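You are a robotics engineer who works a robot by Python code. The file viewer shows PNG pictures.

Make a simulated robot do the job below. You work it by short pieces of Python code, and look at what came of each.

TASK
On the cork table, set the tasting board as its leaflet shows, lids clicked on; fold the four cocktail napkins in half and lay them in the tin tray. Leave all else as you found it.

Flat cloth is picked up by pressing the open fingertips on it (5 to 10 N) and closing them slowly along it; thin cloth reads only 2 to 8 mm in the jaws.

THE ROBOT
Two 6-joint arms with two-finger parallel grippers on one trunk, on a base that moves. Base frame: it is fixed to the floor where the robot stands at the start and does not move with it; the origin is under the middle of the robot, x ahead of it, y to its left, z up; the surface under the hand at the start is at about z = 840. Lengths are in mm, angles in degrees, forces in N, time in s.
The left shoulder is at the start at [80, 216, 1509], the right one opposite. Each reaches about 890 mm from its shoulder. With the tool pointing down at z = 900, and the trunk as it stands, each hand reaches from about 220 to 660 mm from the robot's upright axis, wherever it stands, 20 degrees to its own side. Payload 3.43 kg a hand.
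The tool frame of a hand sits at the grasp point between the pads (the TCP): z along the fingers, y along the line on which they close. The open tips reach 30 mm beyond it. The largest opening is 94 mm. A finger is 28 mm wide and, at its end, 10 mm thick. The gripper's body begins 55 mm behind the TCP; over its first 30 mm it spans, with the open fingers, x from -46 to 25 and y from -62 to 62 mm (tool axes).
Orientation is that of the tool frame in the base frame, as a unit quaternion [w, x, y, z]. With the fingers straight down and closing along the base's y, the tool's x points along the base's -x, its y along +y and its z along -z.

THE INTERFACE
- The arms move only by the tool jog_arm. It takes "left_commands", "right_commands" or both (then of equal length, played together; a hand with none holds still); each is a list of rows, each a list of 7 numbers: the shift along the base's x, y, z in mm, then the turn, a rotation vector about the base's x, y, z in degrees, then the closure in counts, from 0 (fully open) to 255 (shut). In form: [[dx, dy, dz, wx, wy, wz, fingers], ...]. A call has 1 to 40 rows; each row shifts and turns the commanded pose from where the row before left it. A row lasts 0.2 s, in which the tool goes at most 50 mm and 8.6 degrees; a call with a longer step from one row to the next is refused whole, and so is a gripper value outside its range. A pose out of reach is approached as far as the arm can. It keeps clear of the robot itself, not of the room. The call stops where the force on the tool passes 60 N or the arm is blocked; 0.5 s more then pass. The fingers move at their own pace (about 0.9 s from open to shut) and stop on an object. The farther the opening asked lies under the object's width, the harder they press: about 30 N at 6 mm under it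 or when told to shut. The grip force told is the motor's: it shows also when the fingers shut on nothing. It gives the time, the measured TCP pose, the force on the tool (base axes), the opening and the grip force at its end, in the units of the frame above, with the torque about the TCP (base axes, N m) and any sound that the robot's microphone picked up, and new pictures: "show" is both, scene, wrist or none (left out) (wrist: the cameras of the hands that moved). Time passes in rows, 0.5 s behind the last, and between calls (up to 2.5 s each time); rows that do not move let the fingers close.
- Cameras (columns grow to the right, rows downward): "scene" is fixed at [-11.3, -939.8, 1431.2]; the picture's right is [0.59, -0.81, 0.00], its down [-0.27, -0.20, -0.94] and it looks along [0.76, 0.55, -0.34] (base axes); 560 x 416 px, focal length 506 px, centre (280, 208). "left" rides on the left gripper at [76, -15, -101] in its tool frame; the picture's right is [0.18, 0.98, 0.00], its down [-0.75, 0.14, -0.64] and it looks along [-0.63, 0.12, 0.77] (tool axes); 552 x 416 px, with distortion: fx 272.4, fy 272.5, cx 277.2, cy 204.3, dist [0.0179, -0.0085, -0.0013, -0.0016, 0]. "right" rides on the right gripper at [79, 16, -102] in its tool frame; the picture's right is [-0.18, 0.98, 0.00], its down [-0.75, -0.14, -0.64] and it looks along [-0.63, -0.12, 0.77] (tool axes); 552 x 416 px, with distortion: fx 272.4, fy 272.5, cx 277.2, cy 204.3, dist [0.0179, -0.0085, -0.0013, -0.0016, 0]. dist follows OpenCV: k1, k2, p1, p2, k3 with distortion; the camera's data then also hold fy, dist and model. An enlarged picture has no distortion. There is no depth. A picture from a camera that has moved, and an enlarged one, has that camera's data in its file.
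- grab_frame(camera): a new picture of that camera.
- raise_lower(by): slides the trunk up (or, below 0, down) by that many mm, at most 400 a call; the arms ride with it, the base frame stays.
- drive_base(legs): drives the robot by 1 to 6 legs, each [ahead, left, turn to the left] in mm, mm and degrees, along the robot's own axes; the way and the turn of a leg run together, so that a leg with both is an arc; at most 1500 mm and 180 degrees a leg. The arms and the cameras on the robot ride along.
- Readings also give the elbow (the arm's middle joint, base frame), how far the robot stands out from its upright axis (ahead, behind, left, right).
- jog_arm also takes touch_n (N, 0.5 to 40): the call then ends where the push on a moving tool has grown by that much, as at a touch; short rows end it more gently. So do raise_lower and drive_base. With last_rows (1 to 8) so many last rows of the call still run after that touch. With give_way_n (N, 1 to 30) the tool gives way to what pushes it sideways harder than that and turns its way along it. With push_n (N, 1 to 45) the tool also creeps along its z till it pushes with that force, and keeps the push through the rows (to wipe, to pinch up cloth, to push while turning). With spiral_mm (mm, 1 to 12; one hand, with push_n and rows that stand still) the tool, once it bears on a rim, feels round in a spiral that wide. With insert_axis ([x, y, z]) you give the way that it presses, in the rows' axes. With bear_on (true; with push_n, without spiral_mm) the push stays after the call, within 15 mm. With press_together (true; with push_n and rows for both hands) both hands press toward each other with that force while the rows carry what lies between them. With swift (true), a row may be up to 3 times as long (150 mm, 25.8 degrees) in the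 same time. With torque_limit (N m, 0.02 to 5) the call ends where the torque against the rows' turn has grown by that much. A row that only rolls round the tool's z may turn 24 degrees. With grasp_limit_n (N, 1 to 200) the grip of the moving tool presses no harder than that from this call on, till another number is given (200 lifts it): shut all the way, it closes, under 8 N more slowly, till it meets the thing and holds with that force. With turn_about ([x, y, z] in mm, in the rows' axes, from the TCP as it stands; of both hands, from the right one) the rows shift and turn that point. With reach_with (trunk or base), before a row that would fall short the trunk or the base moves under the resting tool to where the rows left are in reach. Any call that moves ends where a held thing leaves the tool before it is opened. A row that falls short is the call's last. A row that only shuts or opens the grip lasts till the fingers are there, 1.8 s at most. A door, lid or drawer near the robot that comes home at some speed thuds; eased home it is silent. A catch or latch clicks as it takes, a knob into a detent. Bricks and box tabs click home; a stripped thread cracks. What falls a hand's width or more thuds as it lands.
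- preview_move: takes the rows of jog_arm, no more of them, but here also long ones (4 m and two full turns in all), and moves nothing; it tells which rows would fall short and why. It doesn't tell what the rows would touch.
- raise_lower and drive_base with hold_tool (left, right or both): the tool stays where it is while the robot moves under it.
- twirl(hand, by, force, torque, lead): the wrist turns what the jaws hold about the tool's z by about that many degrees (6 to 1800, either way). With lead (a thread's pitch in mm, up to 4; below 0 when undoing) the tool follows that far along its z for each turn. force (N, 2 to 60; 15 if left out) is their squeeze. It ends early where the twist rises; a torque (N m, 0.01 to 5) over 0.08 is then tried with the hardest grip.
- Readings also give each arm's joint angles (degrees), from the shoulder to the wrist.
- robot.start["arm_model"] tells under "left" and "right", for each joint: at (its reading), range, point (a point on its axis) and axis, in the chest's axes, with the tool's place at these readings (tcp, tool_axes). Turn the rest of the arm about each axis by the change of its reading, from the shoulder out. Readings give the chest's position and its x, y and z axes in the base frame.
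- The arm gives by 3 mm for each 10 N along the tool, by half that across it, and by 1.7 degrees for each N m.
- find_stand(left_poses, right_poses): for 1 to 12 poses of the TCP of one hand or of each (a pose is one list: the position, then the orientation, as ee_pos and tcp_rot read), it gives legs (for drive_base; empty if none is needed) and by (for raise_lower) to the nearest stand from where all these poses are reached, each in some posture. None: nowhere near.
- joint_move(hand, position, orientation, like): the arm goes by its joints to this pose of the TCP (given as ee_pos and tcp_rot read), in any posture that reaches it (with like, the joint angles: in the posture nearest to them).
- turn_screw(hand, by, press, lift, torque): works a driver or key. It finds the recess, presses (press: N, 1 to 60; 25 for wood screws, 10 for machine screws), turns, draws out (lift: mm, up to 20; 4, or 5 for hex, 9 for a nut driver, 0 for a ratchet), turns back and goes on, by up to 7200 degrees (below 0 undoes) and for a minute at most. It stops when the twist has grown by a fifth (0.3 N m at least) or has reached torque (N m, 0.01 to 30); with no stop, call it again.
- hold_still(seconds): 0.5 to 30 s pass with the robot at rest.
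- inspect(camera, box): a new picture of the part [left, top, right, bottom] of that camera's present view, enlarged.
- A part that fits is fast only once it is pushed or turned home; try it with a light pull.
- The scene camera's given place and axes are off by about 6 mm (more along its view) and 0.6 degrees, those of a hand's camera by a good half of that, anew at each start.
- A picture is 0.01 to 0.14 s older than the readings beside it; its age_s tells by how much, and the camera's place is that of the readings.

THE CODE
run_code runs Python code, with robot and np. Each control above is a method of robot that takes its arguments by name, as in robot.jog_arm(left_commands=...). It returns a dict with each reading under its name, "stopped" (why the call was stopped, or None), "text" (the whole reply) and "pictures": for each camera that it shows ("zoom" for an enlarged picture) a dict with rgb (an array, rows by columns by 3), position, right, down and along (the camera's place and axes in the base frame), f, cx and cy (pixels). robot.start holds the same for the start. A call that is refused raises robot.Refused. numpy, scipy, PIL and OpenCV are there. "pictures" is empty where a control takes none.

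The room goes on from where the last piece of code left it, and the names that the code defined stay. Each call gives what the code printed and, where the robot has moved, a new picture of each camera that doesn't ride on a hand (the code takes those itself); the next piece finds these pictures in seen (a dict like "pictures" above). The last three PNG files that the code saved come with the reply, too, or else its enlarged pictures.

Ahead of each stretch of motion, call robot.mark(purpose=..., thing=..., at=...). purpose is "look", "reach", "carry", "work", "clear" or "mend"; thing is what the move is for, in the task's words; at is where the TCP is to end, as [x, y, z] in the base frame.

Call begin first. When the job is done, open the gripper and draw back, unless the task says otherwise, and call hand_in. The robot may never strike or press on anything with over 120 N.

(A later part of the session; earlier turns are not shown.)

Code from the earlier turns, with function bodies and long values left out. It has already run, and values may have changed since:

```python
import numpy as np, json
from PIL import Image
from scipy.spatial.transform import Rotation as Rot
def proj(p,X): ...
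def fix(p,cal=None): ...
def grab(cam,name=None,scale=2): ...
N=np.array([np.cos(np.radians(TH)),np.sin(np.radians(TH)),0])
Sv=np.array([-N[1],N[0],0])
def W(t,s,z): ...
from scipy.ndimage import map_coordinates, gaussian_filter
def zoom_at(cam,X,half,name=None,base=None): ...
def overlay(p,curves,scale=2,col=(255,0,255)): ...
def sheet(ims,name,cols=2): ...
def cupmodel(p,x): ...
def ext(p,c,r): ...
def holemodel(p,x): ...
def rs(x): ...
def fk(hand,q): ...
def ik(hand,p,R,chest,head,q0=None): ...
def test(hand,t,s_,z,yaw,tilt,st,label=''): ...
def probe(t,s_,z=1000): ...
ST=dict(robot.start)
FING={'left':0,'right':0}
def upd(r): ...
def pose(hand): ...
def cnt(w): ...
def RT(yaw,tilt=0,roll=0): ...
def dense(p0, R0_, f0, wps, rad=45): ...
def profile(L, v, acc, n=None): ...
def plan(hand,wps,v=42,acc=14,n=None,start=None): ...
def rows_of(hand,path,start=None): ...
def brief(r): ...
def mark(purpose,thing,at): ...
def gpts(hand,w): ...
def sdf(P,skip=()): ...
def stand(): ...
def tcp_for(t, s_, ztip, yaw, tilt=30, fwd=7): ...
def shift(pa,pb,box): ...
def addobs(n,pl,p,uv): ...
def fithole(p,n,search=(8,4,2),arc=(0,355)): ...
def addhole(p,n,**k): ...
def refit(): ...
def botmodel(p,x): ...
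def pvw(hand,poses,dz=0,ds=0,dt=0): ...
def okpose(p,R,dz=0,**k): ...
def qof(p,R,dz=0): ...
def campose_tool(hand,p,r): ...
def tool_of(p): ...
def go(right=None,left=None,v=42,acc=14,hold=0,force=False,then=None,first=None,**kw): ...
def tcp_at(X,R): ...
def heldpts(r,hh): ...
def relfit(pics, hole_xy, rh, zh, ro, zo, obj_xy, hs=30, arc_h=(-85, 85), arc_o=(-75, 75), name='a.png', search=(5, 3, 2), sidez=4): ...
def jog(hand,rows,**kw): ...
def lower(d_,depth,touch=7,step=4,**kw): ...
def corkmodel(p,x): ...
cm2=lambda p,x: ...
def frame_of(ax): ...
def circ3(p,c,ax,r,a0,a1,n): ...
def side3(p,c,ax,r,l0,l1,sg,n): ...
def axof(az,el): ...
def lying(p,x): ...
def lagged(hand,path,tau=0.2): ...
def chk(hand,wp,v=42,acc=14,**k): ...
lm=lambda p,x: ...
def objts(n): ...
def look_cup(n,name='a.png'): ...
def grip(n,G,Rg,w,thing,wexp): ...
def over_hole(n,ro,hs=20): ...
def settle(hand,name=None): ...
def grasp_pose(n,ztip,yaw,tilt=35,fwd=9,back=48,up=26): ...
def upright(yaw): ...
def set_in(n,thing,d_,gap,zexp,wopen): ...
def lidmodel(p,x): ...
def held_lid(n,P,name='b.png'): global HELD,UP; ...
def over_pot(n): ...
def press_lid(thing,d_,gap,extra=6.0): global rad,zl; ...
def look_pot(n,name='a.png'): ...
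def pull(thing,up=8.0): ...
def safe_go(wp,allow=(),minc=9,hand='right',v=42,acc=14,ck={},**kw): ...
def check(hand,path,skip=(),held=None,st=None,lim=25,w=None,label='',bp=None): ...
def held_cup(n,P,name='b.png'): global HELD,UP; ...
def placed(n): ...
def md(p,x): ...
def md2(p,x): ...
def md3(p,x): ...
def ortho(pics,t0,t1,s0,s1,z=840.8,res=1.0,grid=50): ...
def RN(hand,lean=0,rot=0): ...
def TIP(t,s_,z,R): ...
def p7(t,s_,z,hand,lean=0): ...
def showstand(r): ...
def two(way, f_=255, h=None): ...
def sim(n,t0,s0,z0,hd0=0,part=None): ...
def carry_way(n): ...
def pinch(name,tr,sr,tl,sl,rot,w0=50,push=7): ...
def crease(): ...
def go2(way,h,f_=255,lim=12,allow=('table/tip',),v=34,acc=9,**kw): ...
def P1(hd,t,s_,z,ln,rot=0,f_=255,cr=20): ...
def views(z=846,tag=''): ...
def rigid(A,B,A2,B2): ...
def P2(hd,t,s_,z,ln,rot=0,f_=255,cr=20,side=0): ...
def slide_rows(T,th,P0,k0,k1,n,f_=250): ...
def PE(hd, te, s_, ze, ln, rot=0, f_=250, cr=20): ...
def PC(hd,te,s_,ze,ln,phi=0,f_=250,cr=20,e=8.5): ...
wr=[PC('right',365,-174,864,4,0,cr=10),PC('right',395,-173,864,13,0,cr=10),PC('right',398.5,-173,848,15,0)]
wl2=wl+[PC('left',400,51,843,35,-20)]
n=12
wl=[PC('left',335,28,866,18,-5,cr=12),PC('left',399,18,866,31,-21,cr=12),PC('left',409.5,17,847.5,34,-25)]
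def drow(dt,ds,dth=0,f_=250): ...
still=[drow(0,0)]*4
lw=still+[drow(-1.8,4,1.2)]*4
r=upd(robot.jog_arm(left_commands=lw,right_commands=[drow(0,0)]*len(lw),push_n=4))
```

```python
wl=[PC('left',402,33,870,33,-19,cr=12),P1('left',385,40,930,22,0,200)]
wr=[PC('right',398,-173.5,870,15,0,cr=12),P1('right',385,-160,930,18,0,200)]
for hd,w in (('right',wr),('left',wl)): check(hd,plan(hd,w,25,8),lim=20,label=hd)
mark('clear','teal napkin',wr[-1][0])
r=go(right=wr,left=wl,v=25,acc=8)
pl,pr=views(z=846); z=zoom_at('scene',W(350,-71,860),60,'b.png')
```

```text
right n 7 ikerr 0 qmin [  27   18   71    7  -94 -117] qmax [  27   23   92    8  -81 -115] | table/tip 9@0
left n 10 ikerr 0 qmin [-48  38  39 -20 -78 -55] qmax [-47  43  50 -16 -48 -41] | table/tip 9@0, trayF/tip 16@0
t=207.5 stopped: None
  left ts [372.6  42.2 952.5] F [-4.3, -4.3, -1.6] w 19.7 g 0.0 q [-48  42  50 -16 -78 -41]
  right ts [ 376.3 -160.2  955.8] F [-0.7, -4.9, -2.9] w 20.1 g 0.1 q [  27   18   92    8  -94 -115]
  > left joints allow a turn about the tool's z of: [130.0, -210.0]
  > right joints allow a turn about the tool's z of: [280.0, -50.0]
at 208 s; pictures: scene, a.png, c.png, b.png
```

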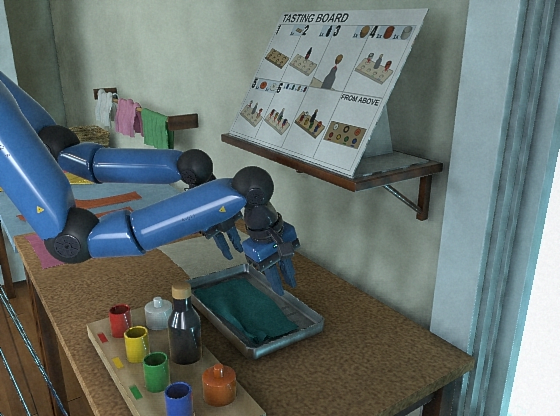

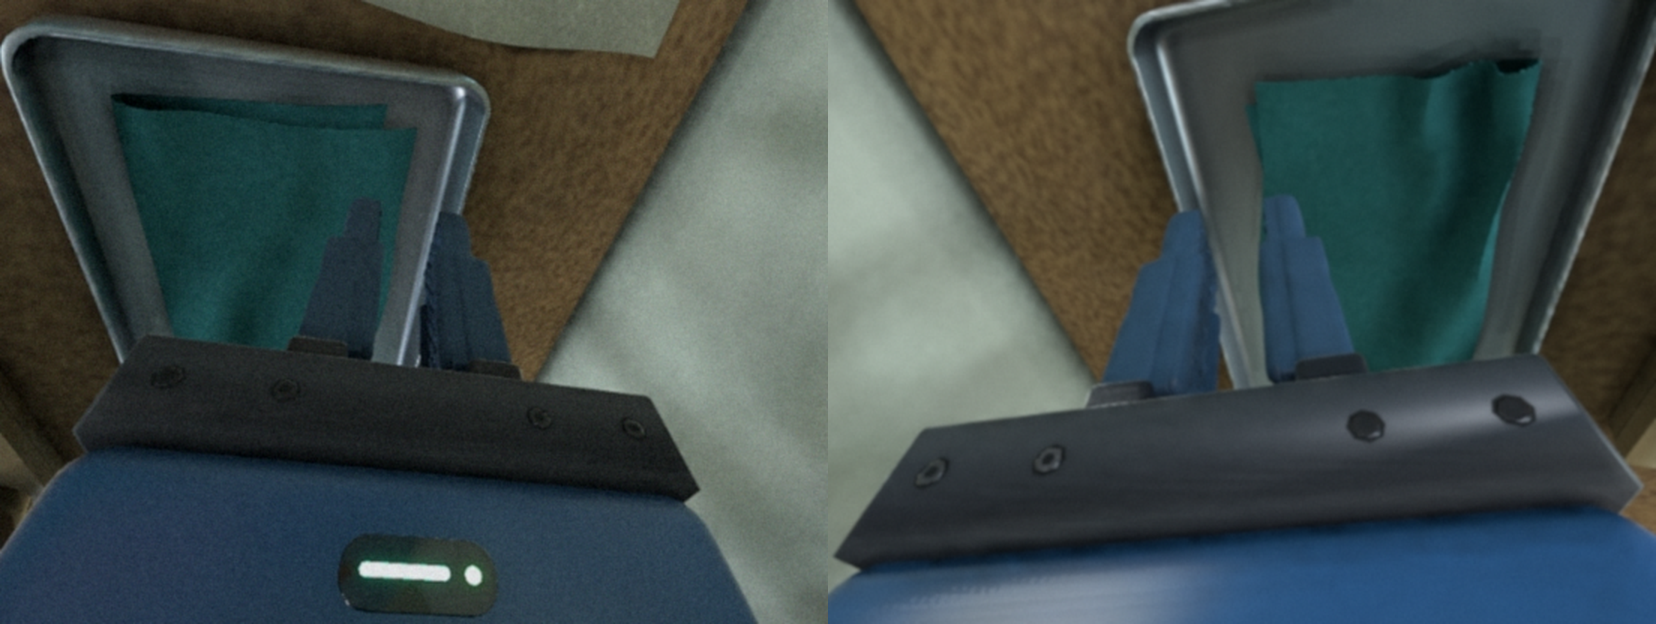

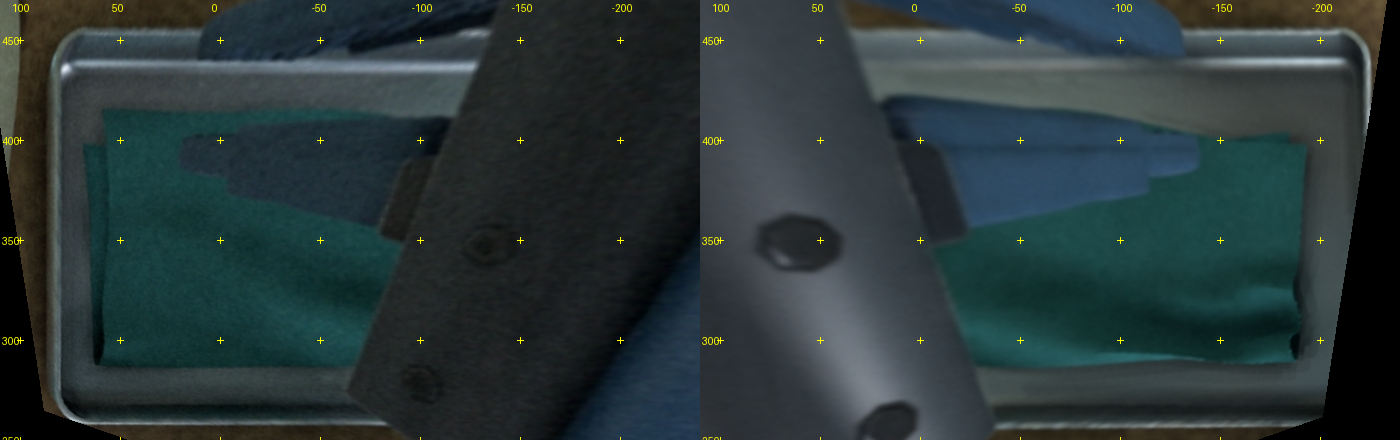

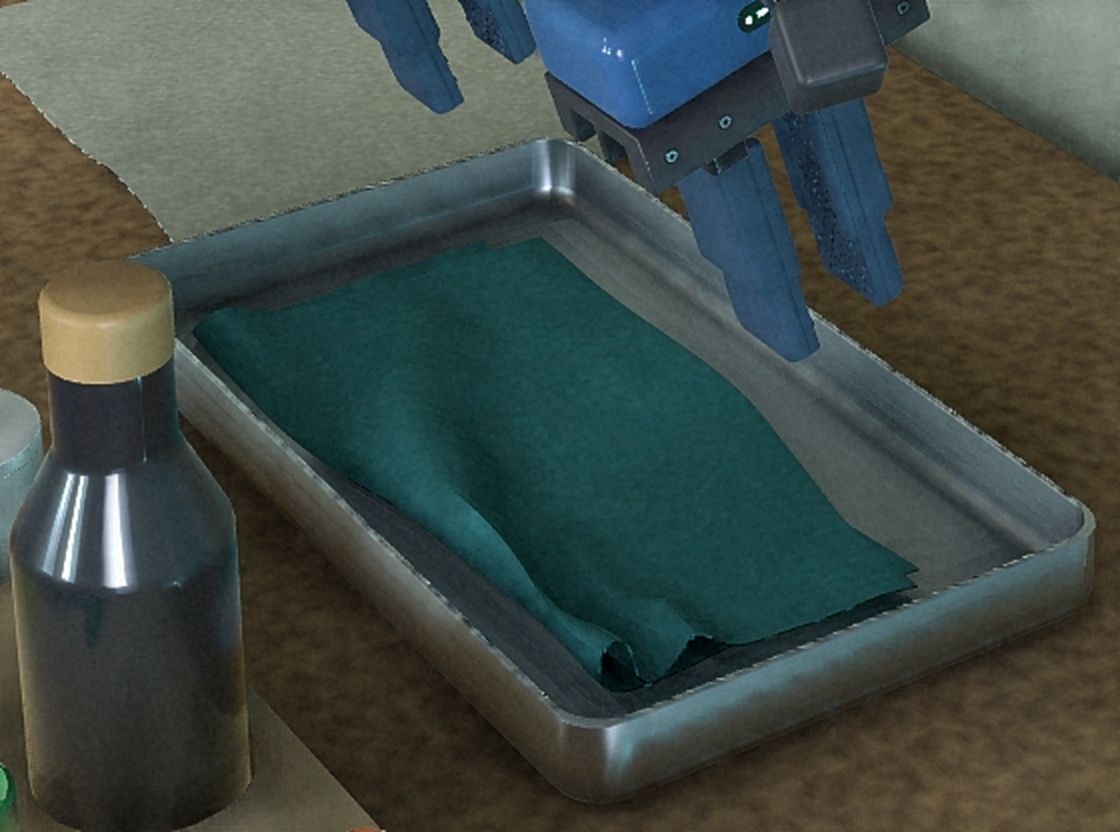

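```python
ps=grab('scene')
z1=zoom_at('scene',W(438,228,841),42,'b.png',base=ps)
print(type(z1), z1.keys() if hasattr(z1,'keys') else None)
sheet([ortho([z1],280,600,70,390,z=841,res=0.5),ortho([pl],280,600,70,390,z=841,res=0.5)],'c.png')
ws=two([(400,110,930,22,0,60),(430,228,905,18,0,25),(434,228,880,10,0)],cnt(38),98)
for hd in ws: check(hd,plan(hd,ws[hd],42,12),lim=30,label=hd)
ws2=two([(400,110,930,22,0,60),(430,228,905,18,0,25),(434,228,880,10,0),(438,228,841,0,0)],cnt(38),98)
for hd in ws2: check(hd,plan(hd,ws2[hd],20,12),lim=30,label=hd)
```

```text
<class 'dict'> dict_keys(['position', 'right', 'down', 'along', 'f', 'cx', 'cy', 'age_s', 'rgb', 'cam'])
left n 12 ikerr 0 qmin [-48  21  52 -16 -89 -73] qmax [-18  42  84  -3 -79 -41] | 
right n 12 ikerr 0 qmin [  -9   11   77   -3  -94 -115] qmax [ 27  23 101   8 -89 -80] | shelf/wrist 10@10, shelf/forearm 10@10
left n 22 ikerr 0 qmin [-48  21  49 -16 -89 -74] qmax [-16  42  85   0 -79 -41] | table/tip 1@21, table/finger 21@21
right n 22 ikerr 0 qmin [  -9   11   56   -3  -94 -115] qmax [ 27  32 101   8 -88 -80] | table/tip 1@21, shelf/wrist 10@16, shelf/forearm 10@16, table/finger 21@21
at 208 s; pictures: b.png, c.png
```

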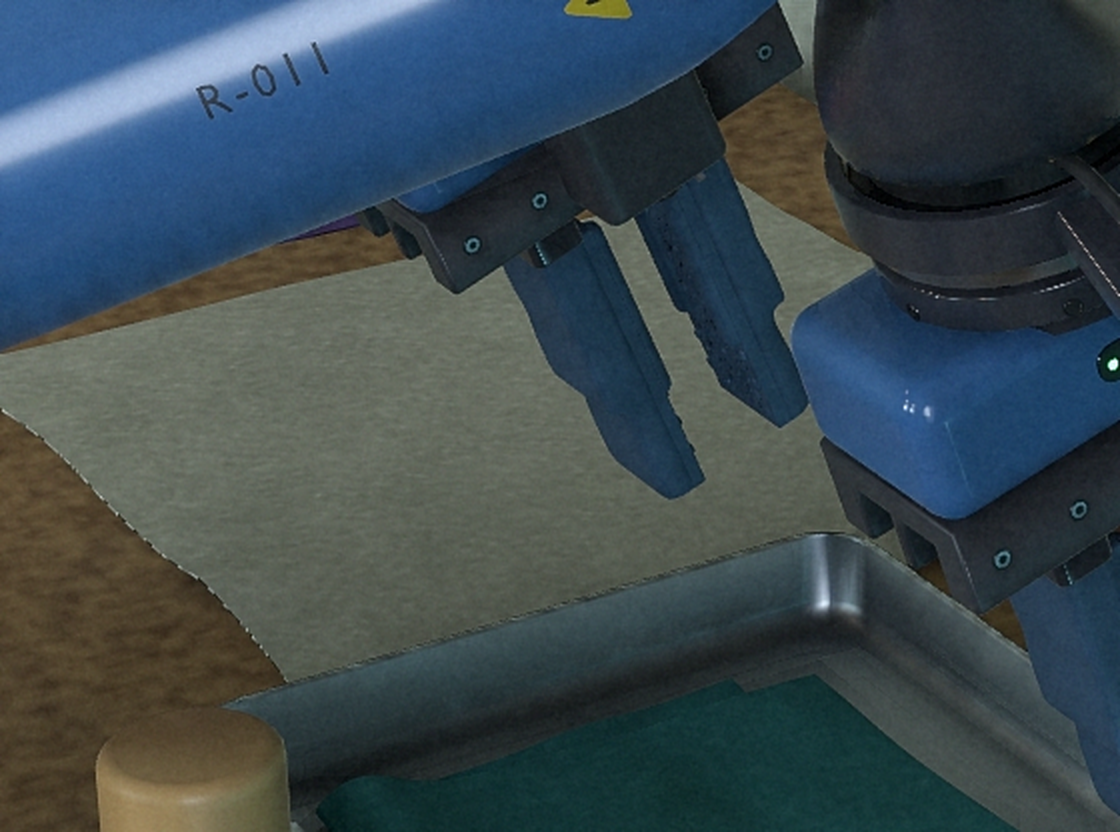

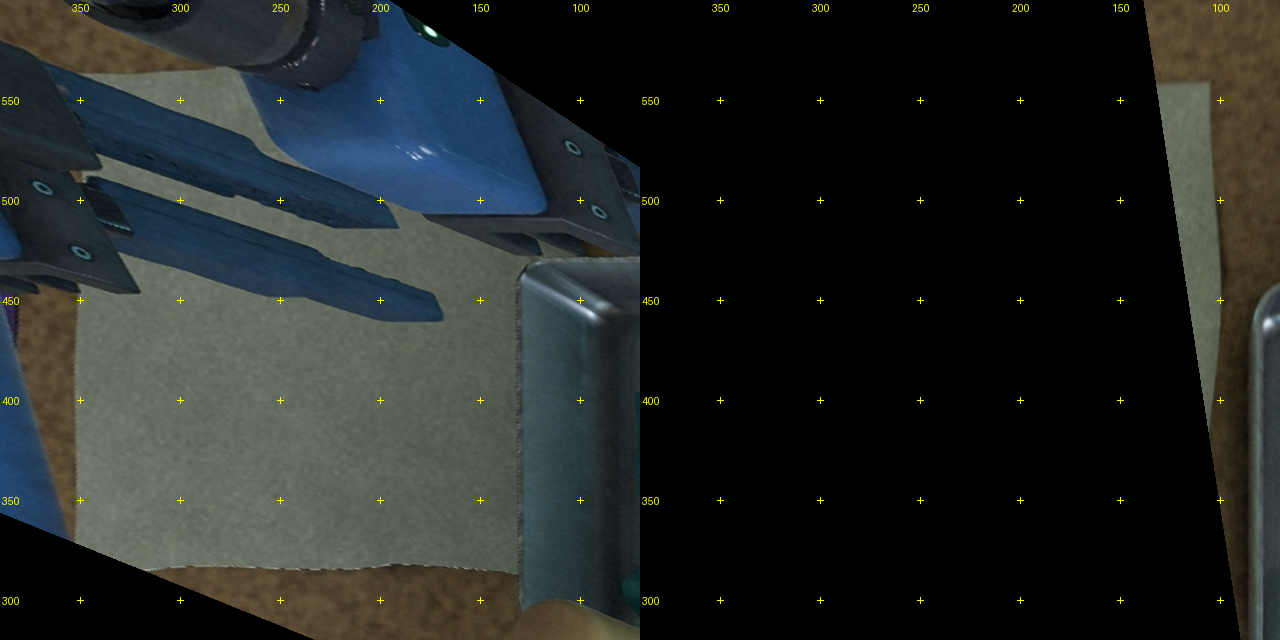

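```python
way=[(400,120,922,24,0,60),(428,226,900,25,0,20),(434,228,866,17,0,12),(437,228,853,8,0,6),(438,228,846.5,0,0)]
ws=two(way,cnt(38),98)
for hd in ws: chk(hd,ws[hd],v=34,acc=9,lim=30,label=hd)
```

```text
left n 17 ikerr 0 qmin [-48  17  50 -16 -86 -74] qmax [-16  42  88   0 -79 -41] | table/tip 6@16, table/finger 26@16
left lag n 20 ikerr 0 qmin [-48  18  50 -16 -86 -74] qmax [-16  42  87   0 -79 -41] | table/tip 7@19, table/finger 27@19
right n 17 ikerr 0 qmin [ -10    9   58   -4  -94 -115] qmax [ 27  32 102   8 -81 -80] | table/tip 6@16, trayL/tip 25@9, table/finger 26@16
right lag n 20 ikerr 0 qmin [  -9    9   58   -3  -94 -115] qmax [ 27  32 101   8 -82 -80] | table/tip 7@19, trayL/tip 21@10, table/finger 27@19, trayF/tip 30@12
at 208 s; pictures: none, as the robot has not moved
```

```python
mark('reach','cream napkin',ws['right'][-1][0])
r=go(right=ws['right'],left=ws['left'],v=34,acc=9); print(crease())
def tilt(hd):
    p,R=pose(hd); y=R.apply([0,1,0]); y=y*np.sign(y@N); x=R.apply([1,0,0]); x=x*np.sign(x@Sv)
    return round(float(np.degrees(np.arcsin(y[2]))),2),round(float(np.degrees(np.arcsin(x[2]))),2)   # far tip higher +, left side higher +
def edge_t(p,t0,s_,z=841.5,half=28,wid=4):
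    pf=fix(p); tt=np.arange(t0-half,t0+half,.25); acc=[]
    for ds in np.linspace(-wid,wid,5):
        X=np.array([W(a_,s_+ds,z) for a_ in tt]); uv=proj(pf,X); H,Wd=p['rgb'].shape[:2]
        ok=(uv[:,0]>1)&(uv[:,1]>1)&(uv[:,0]<Wd-2)&(uv[:,1]<H-2)
        c=np.stack([map_coordinates(p['rgb'][...,k].astype(float),[uv[:,1],uv[:,0]],order=1,mode='nearest') for k in range(3)],1); c[~ok]=np.nan; acc.append(c)
    c=np.log(np.mean(acc,0)+8); k=10; ker=np.r_[np.ones(k),-np.ones(k)]/k
    g=np.sqrt(sum(np.convolve(c[:,j],ker,'same')**2 for j in range(3))); g[:k]=0; g[-k:]=0; g=np.nan_to_num(g); i=g.argmax()
    return round(float(tt[i]-.125),1),round(float(g[i]),2)
def napviews(t,s_,z=841.5):
    pl=grab('left'); pr=grab('right')
    sheet([Image.fromarray(p['rgb']).resize((828,624),Image.LANCZOS) for p in (pl,pr)],'a.png')
    sheet([ortho([p],t-160,t+160,s_-160,s_+160,z=z,res=0.5) for p in (pl,pr)],'c.png'); return pl,pr
pl,pr=napviews(438,228); print(tilt('left'),tilt('right'))
for nm,p,ss in (('L',pl,(340,326,305,285)),('R',pr,(116,130,150,170))):
    for s_ in ss: print(nm,s_,edge_t(p,313,s_),edge_t(p,563,s_))
```

```text
t=211.3 stopped: None
  left ts [438.1 325.7 877.2] F [-3.4, -2.7, -0.2] w 37.7 g 0.0 q [-16  36  51   0 -87 -74]
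  right ts [437.6 130.5 876.7] F [-0.6, -6.7, 0.4] w 37.4 g 0.0 q [ -8  32  58   0 -90 -81]
  > left joints allow a turn about the tool's z of: [90.0, -240.0]
  > right joints allow a turn about the tool's z of: [250.0, -90.0]
(array([438. , 228.1, 847. ]), np.float64(97.55519792070302), array([437.8, 130.6, 846.7]), array([438.1, 325.7, 847.2]))
(0.0, 0.0) (0.29, 0.21)
L 340 (313.9, 0.71) (558.4, 0.75)
L 326 (316.4, 0.76) (558.4, 0.66)
L 305 (318.4, 0.65) (559.6, 0.71)
L 285 (318.4, 0.64) (560.9, 0.59)
R 116 (314.6, 0.24) (559.6, 0.66)
R 130 (314.9, 0.67) (558.9, 0.58)
R 150 (317.4, 0.66) (559.6, 0.58)
R 170 (318.4, 0.66) (561.4, 0.6)
at 211 s; pictures: scene, a.png, c.png
```

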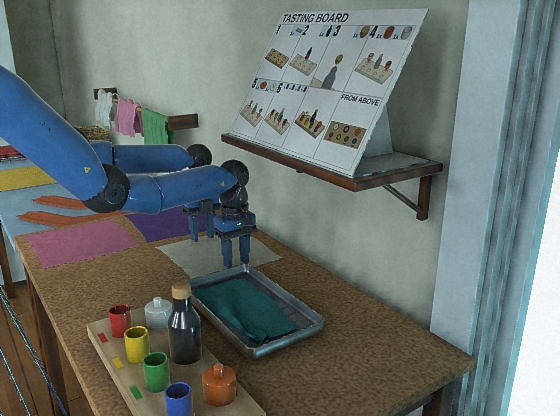

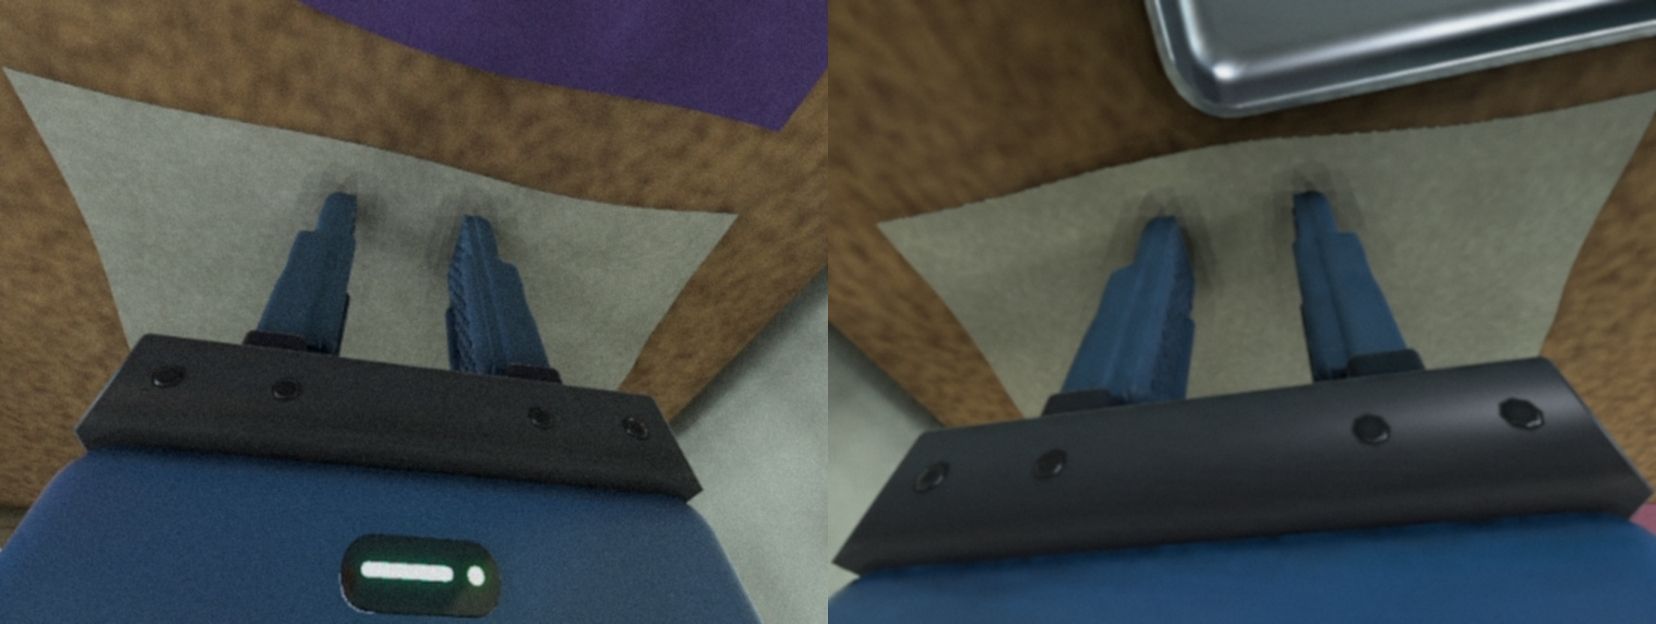

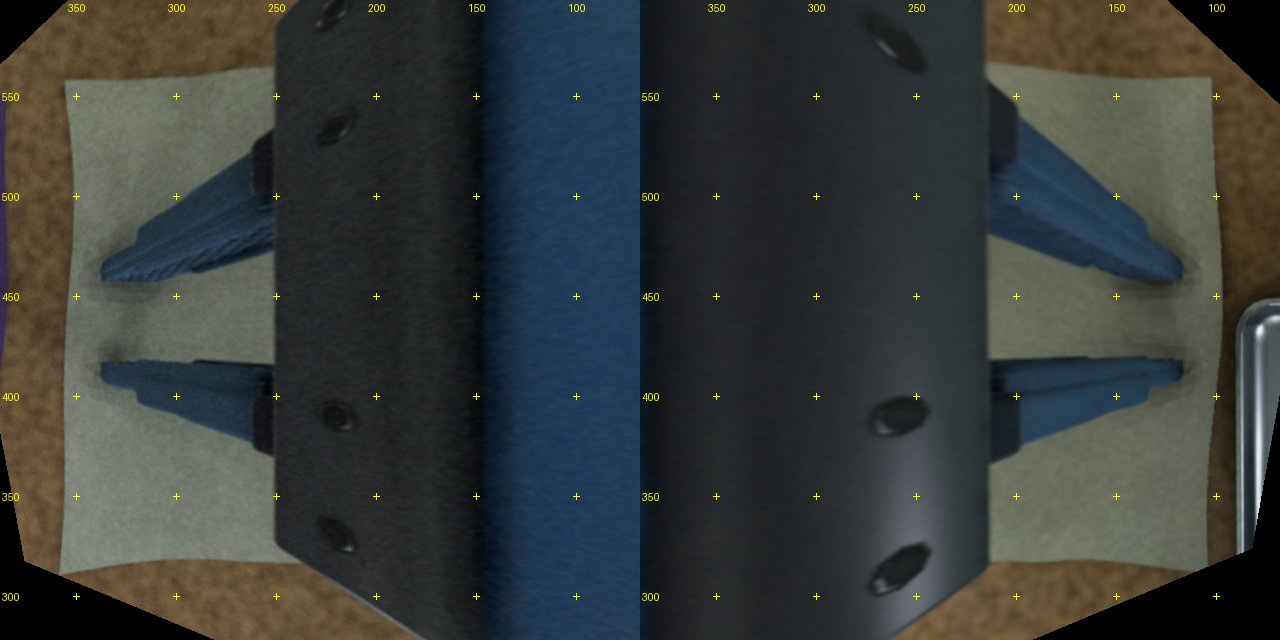

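```python
def FT(): return {hd:(np.array(ST[hd+'_force']),np.array(ST[hd+'_torque'])) for hd in('left','right')}
F0=FT(); print(F0)
def press_on(tgt,rot,w0,push=9,dz=843.5):
    args={}
    for hd,(t_,s_) in tgt.items():
        R=RN(hd,0,rot); rw=rows_of(hd,[(TIP(t_,s_,dz,R),R,cnt(w0))]); args[hd+'_commands']=rw+[[0,0,0,0,0,0,rw[0][6]]]*4
    r=upd(robot.jog_arm(**args,push_n=push)); brief(r); return r
def balance(F0):
    for hd,(f,tq) in FT().items():
        df=f-F0[hd][0]; dq=tq-F0[hd][1]
        print(hd,'dF',df,'dT.s %.3f dT.t %.3f'%(dq@Sv,dq@N),'centre of push t %+.0f s %+.0f'%(-1000*(dq@Sv)/df[2],1000*(dq@N)/df[2]),'tilt',tilt(hd))
mark('work','cream napkin',TIP(436.5,130,841.5,RN('right')))
r=press_on({'left':(436,326),'right':(436,130)},0,38); print(crease()); balance(F0)
```

```text
{'left': (array([-3.4, -2.7, -0.2]), array([ 0.1, -0.5,  0.1])), 'right': (array([-0.6, -6.7,  0.4]), array([ 0.7,  0.3, -0.2]))}
t=212.4 stopped: None
  left ts [436.6 325.4 871.2] F [-2.7, -3.2, 10.1] w 37.7 g 0.1 q [-16  36  49   0 -85 -74]
  right ts [437.1 129.8 871.4] F [2.2, -8.3, 9.5] w 37.7 g 0.0 q [ -8  32  56   0 -88 -81]
  > left joints allow a turn about the tool's z of: [90.0, -240.0]
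  > right joints allow a turn about the tool's z of: [250.0, -90.0]
(array([436.9, 227.6, 841.3]), np.float64(97.78483526655792), array([437.2, 129.8, 841.4]), array([436.7, 325.4, 841.2]))
left dF [ 0.7 -0.5 10.3] dT.s 0.194 dT.t 0.069 centre of push t -19 s +7 tilt (0.16, 0.03)
right dF [ 2.8 -1.6  9.1] dT.s -0.096 dT.t 0.087 centre of push t +11 s +10 tilt (0.09, -0.07)
at 212 s; pictures: scene
```

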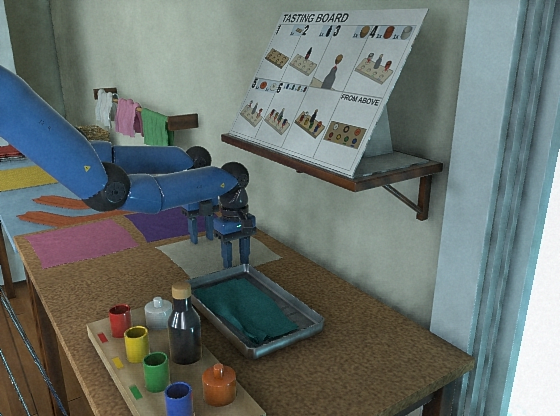

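```python
def close_rows(ws_,tl=0,tr=0,push=9,lead=True):
    args={}
    for hd,a_ in (('left',tl),('right',tr)):
        rw=([[0,0,0,*map(float,Sv*a_),FING[hd]],[0,0,0,0,0,0,FING[hd]]] if (tl or tr) else [])+[[0,0,0,0,0,0,float(round(cnt(w_)))] for w_ in ws_]
        args[hd+'_commands']=rw; FING[hd]=rw[-1][6]
    r=upd(robot.jog_arm(**args,push_n=push)); brief(r); return r
def edges(pl,pr,tn,tf,sl,sr):
    return np.array([[np.mean([edge_t(p,t_,s_,half=16)[0] for s_ in ss]) for t_ in tt] for p,ss,tt in ((pl,(sl+6,sl-4),(tn[0],tf[0])),(pr,(sr-2,sr+8),(tn[1],tf[1])))])
E0=edges(pl,pr,(316,315),(558,559),326,130); print(E0)
FING['left']=FING['right']=float(round(cnt(38)))
r=close_rows([31.5,25,18.5],tl=0.35); balance(F0)
pl,pr=napviews(438,228); E1=edges(pl,pr,E0[:,0]+6,E0[:,1]-6,326,130); print(E1-E0)
```

```text
[[316.  558.2]
 [315.2 559. ]]
t=215.1 stopped: None
  left ts [436.2 325.7 871.2] F [-3.6, -3.1, 8.2] w 17.3 g 0.1 q [-16  36  49   0 -85 -74]
  right ts [436.  130.1 871.4] F [-0.3, -7.5, 8.9] w 17.3 g 0.0 q [ -8  32  56   0 -88 -81]
  > left joints allow a turn about the tool's z of: [90.0, -240.0]
  > right joints allow a turn about the tool's z of: [250.0, -90.0]
left dF [-0.2 -0.4  8.4] dT.s 0.061 dT.t 0.053 centre of push t -7 s +6 tilt (0.03, -0.16)
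right dF [ 0.3 -0.8  8.5] dT.s -0.094 dT.t 0.065 centre of push t +11 s +8 tilt (0.09, -0.07)
[[  4.8 -10.2]
 [  9.2  -7.8]]
at 215 s; pictures: scene, a.png, c.png
```

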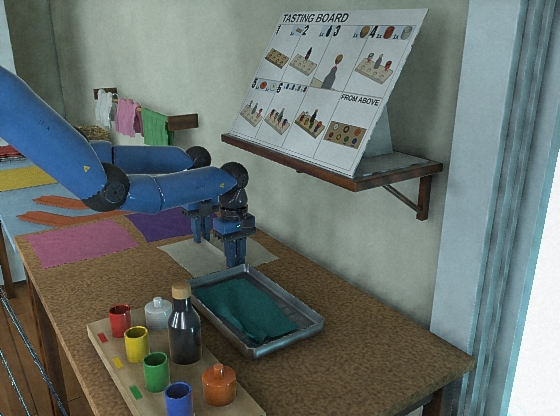

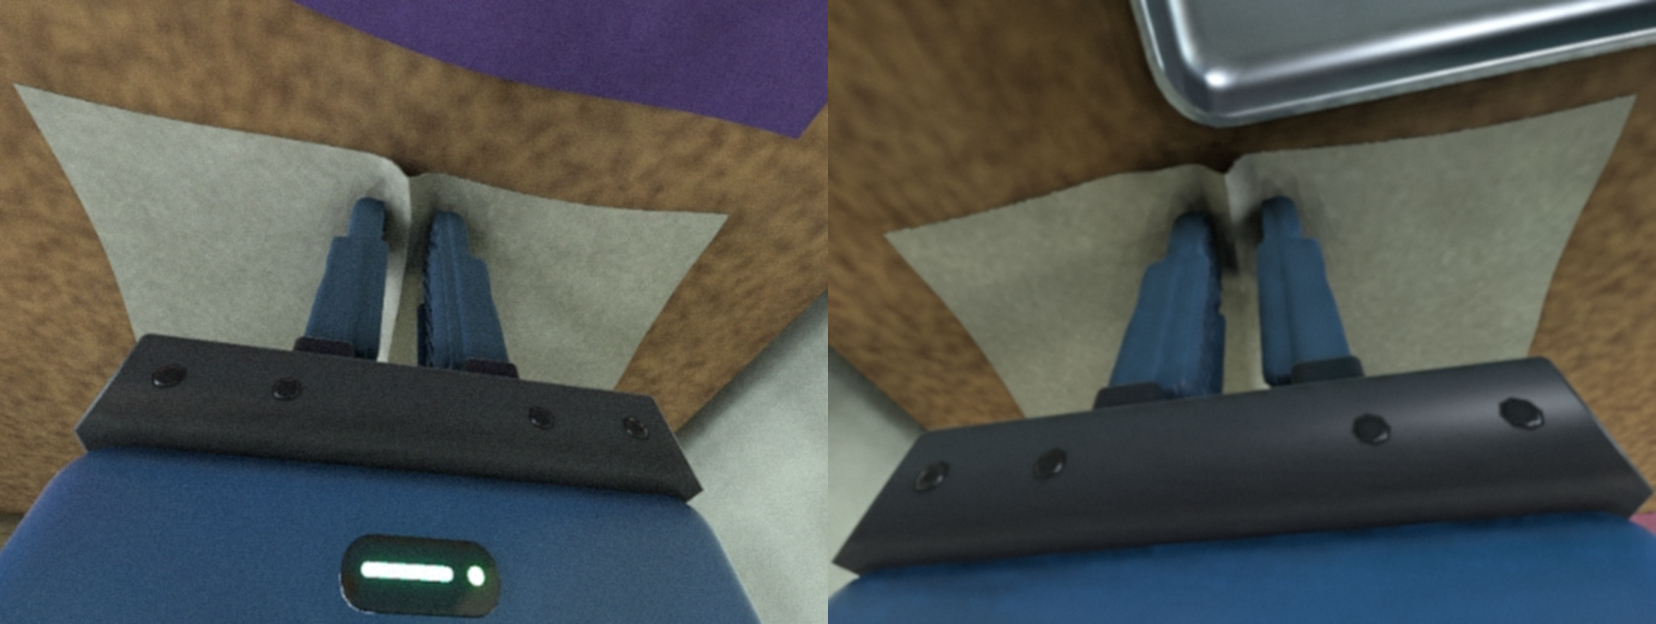

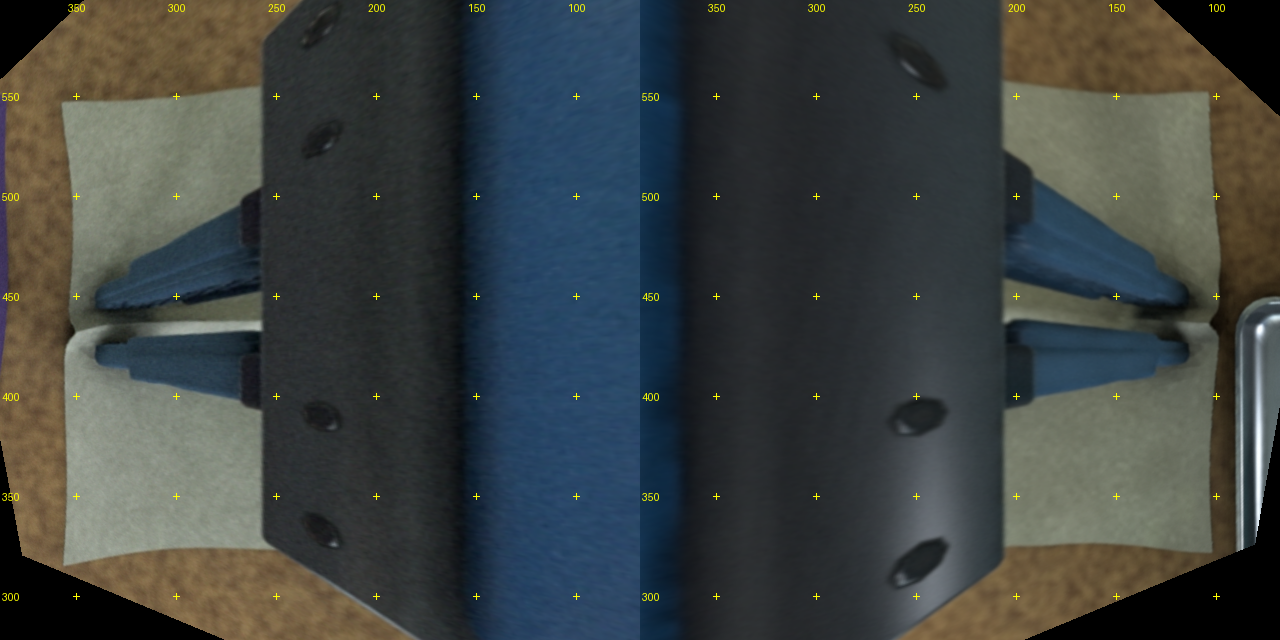

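```python
r=close_rows([11.5,5,0,0],tl=-0.25); balance(F0)
pl,pr=napviews(438,228); E2=edges(pl,pr,E1[:,0]+6,E1[:,1]-6,326,130); print(E2-E0, E2.mean(1), crease())
```

```text
t=217.7 stopped: None
  left ts [435.4 325.2 871.2] F [-2.5, -4.2, 7.6] w 2.0 g 30.0 q [-16  36  49   0 -85 -74]
  right ts [436.3 130.5 871.4] F [-1.6, -5.2, 10.8] w 2.0 g 29.4 q [ -8  32  56   0 -88 -81]
  > left joints allow a turn about the tool's z of: [90.0, -240.0]
  > right joints allow a turn about the tool's z of: [250.0, -90.0]
left dF [ 0.9 -1.5  7.8] dT.s 0.167 dT.t 0.142 centre of push t -21 s +18 tilt (0.32, 0.05)
right dF [-1.   1.5 10.4] dT.s -0.142 dT.t 0.019 centre of push t +14 s +2 tilt (-0.13, -0.19)
[[ 11.2 -17.2]
 [ 22.5 -14.2]] [434.1 441.2] (array([435.9, 227.8, 841.3]), np.float64(97.44092695984024), array([436.2, 130.4, 841.4]), array([435.6, 325.3, 841.2]))
at 218 s; pictures: scene, a.png, c.png
```

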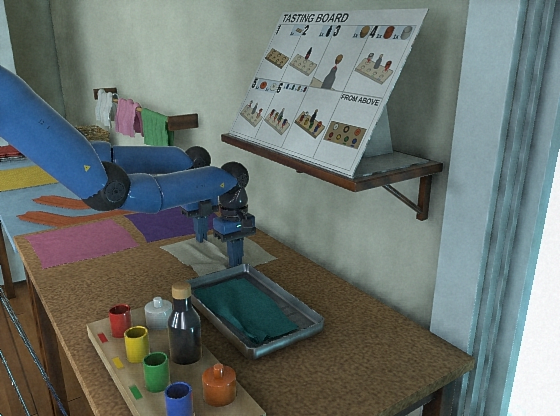

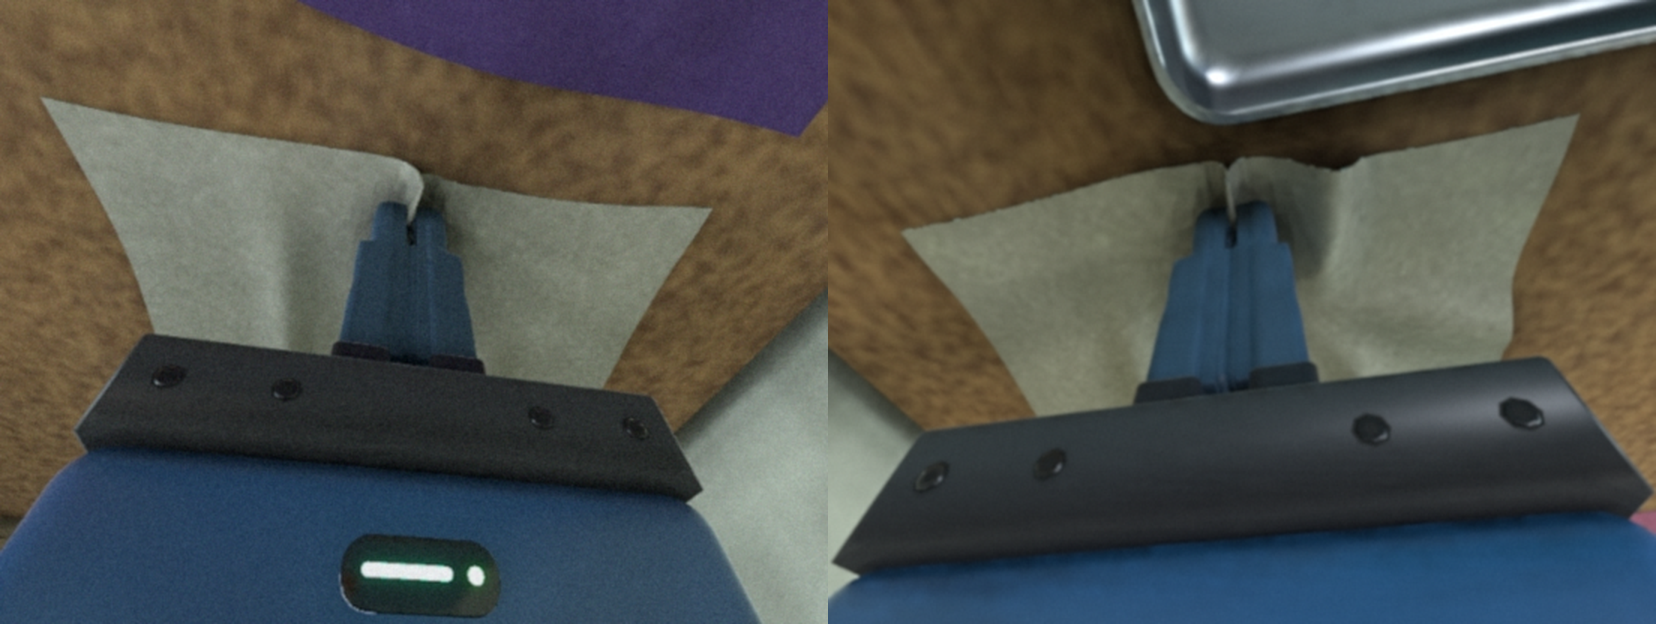

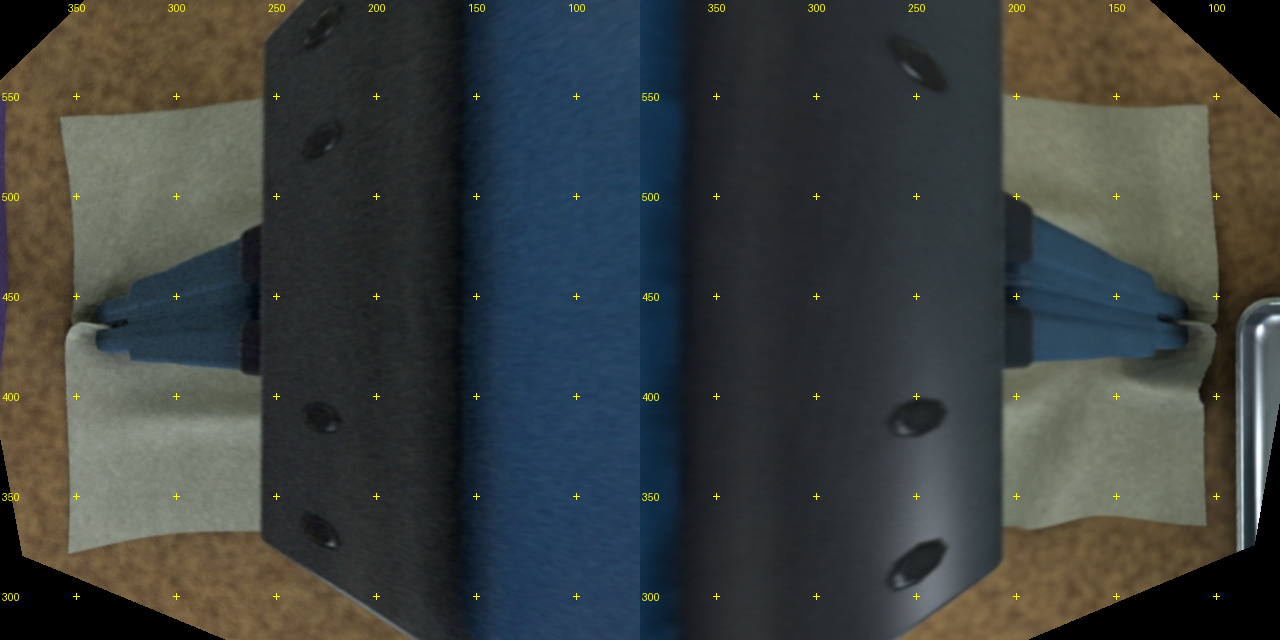

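```python
h=crease()[1]; FING['left']=FING['right']=255
way=[(435,228,862,11,0,10),(432,228,905,25,0,25),(424,215,1002,33,0,50),(418,-35,1000,33,0,30),(426,-70,982,32,0,10)]
ws=two(way,255,h)
for hd in ws: chk(hd,ws[hd],v=34,acc=9,lim=30,label=hd,w=4)
lay=[(428,-70,955,31,0,12),(402,-70,932,28,0,20),(360,-70,897,23,0,20),(322,-70,866,17,0)]
ws=two(way+lay,255,h)
for hd in ws: chk(hd,ws[hd],v=25,acc=9,lim=25,label=hd+' +lay',w=4)
print(robot.preview_move(**{hd+'_commands':rows_of(hd,plan(hd,ws[hd],30,9,32)) for hd in ws})['text'])
```

```text
left n 20 ikerr 0 qmin [-49  16  50 -24 -89 -74] qmax [-17  46 101   0 -75 -40] | table/tip 2@0, shelf/body 20@12, table/finger 22@0
left lag n 23 ikerr 0 qmin [-49  17  50 -24 -88 -74] qmax [-17  46 100   0 -75 -40] | table/tip 2@0, shelf/body 20@13, table/finger 22@0
right n 20 ikerr 0 qmin [ -10   11   57   -5  -90 -115] qmax [ 29  32 111  15 -82 -80] | table/tip 3@0, shelf/body 18@10, table/finger 22@0, shelf/wrist 29@4, shelf/forearm 29@4
right lag n 23 ikerr 0 qmin [ -10   11   57   -5  -89 -115] qmax [ 29  32 111  15 -84 -80] | table/tip 2@0, shelf/body 19@11, table/finger 22@0, shelf/wrist 27@4, shelf/forearm 27@4
left +lay n 31 ikerr 0 qmin [-52  16  44 -24 -89 -74] qmax [-17  47 101   0 -71 -36] | table/tip 2@0, shelf/body 20@15, table/finger 22@0
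left +lay lag n 34 ikerr 0 qmin [-52  16  45 -24 -89 -74] qmax [-17  45 100   0 -72 -36] | table/tip 2@0, shelf/body 20@16, table/finger 22@0
right +lay n 31 ikerr 0 qmin [ -10    9   57   -5  -90 -121] qmax [ 32  32 111  14 -82 -80] | table/tip 3@0, shelf/body 18@12, table/finger 23@0
right +lay lag n 34 ikerr 0 qmin [ -10    9   57   -5  -89 -121] qmax [ 32  32 111  14 -83 -80] | table/tip 2@0, shelf/body 19@14, table/finger 22@0
every row is in reach
at 218 s; pictures: scene
```

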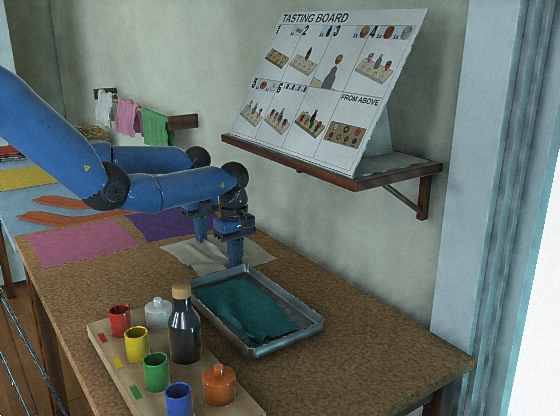

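```python
way=[(435,228,862,11,0,10),(431,228,905,25,0,25),(416,215,998,32,0,50),(414,-35,996,32,0,30),(425,-70,980,31,0,10)]
mark('carry','cream napkin',two(way,255,h)['right'][-1][0])
r=go2(way,h,v=32,acc=8,hold=2)
pl=grab('left'); pr=grab('right')
sheet([Image.fromarray(p['rgb']).resize((828,624),Image.LANCZOS) for p in (pl,pr)],'a.png')
z=zoom_at('scene',W(400,-71,910),65,'b.png')
```

```text
left n 21 ikerr 0 qmin [-49  16  50 -23 -90 -74] qmax [-17  46 102   0 -75 -40] | table/tip 2@0
right n 21 ikerr 0 qmin [ -10   10   57   -5  -90 -115] qmax [ 29  32 112  14 -83 -80] | table/tip 2@0
t=222.5 stopped: None
  left ts [ 409.5   27.9 1000.8] F [-4.8, -6.3, -2.5] w 2.0 g 30.0 q [-48  46  50 -23 -75 -40]
  right ts [ 409.7 -167.7  999.3] F [1.1, -2.3, -0.2] w 2.0 g 30.1 q [  29   19   96   14  -87 -116]
  > left joints allow a turn about the tool's z of: [130.0, -210.0]
  > right joints allow a turn about the tool's z of: [280.0, -50.0]
crease (array([424.9, -69.9, 974.3]), np.float64(97.72379826700937), array([ 425.2, -167.6,  973.6]), array([424.7,  27.8, 974.9]))
at 223 s; pictures: scene, a.png, b.png
```

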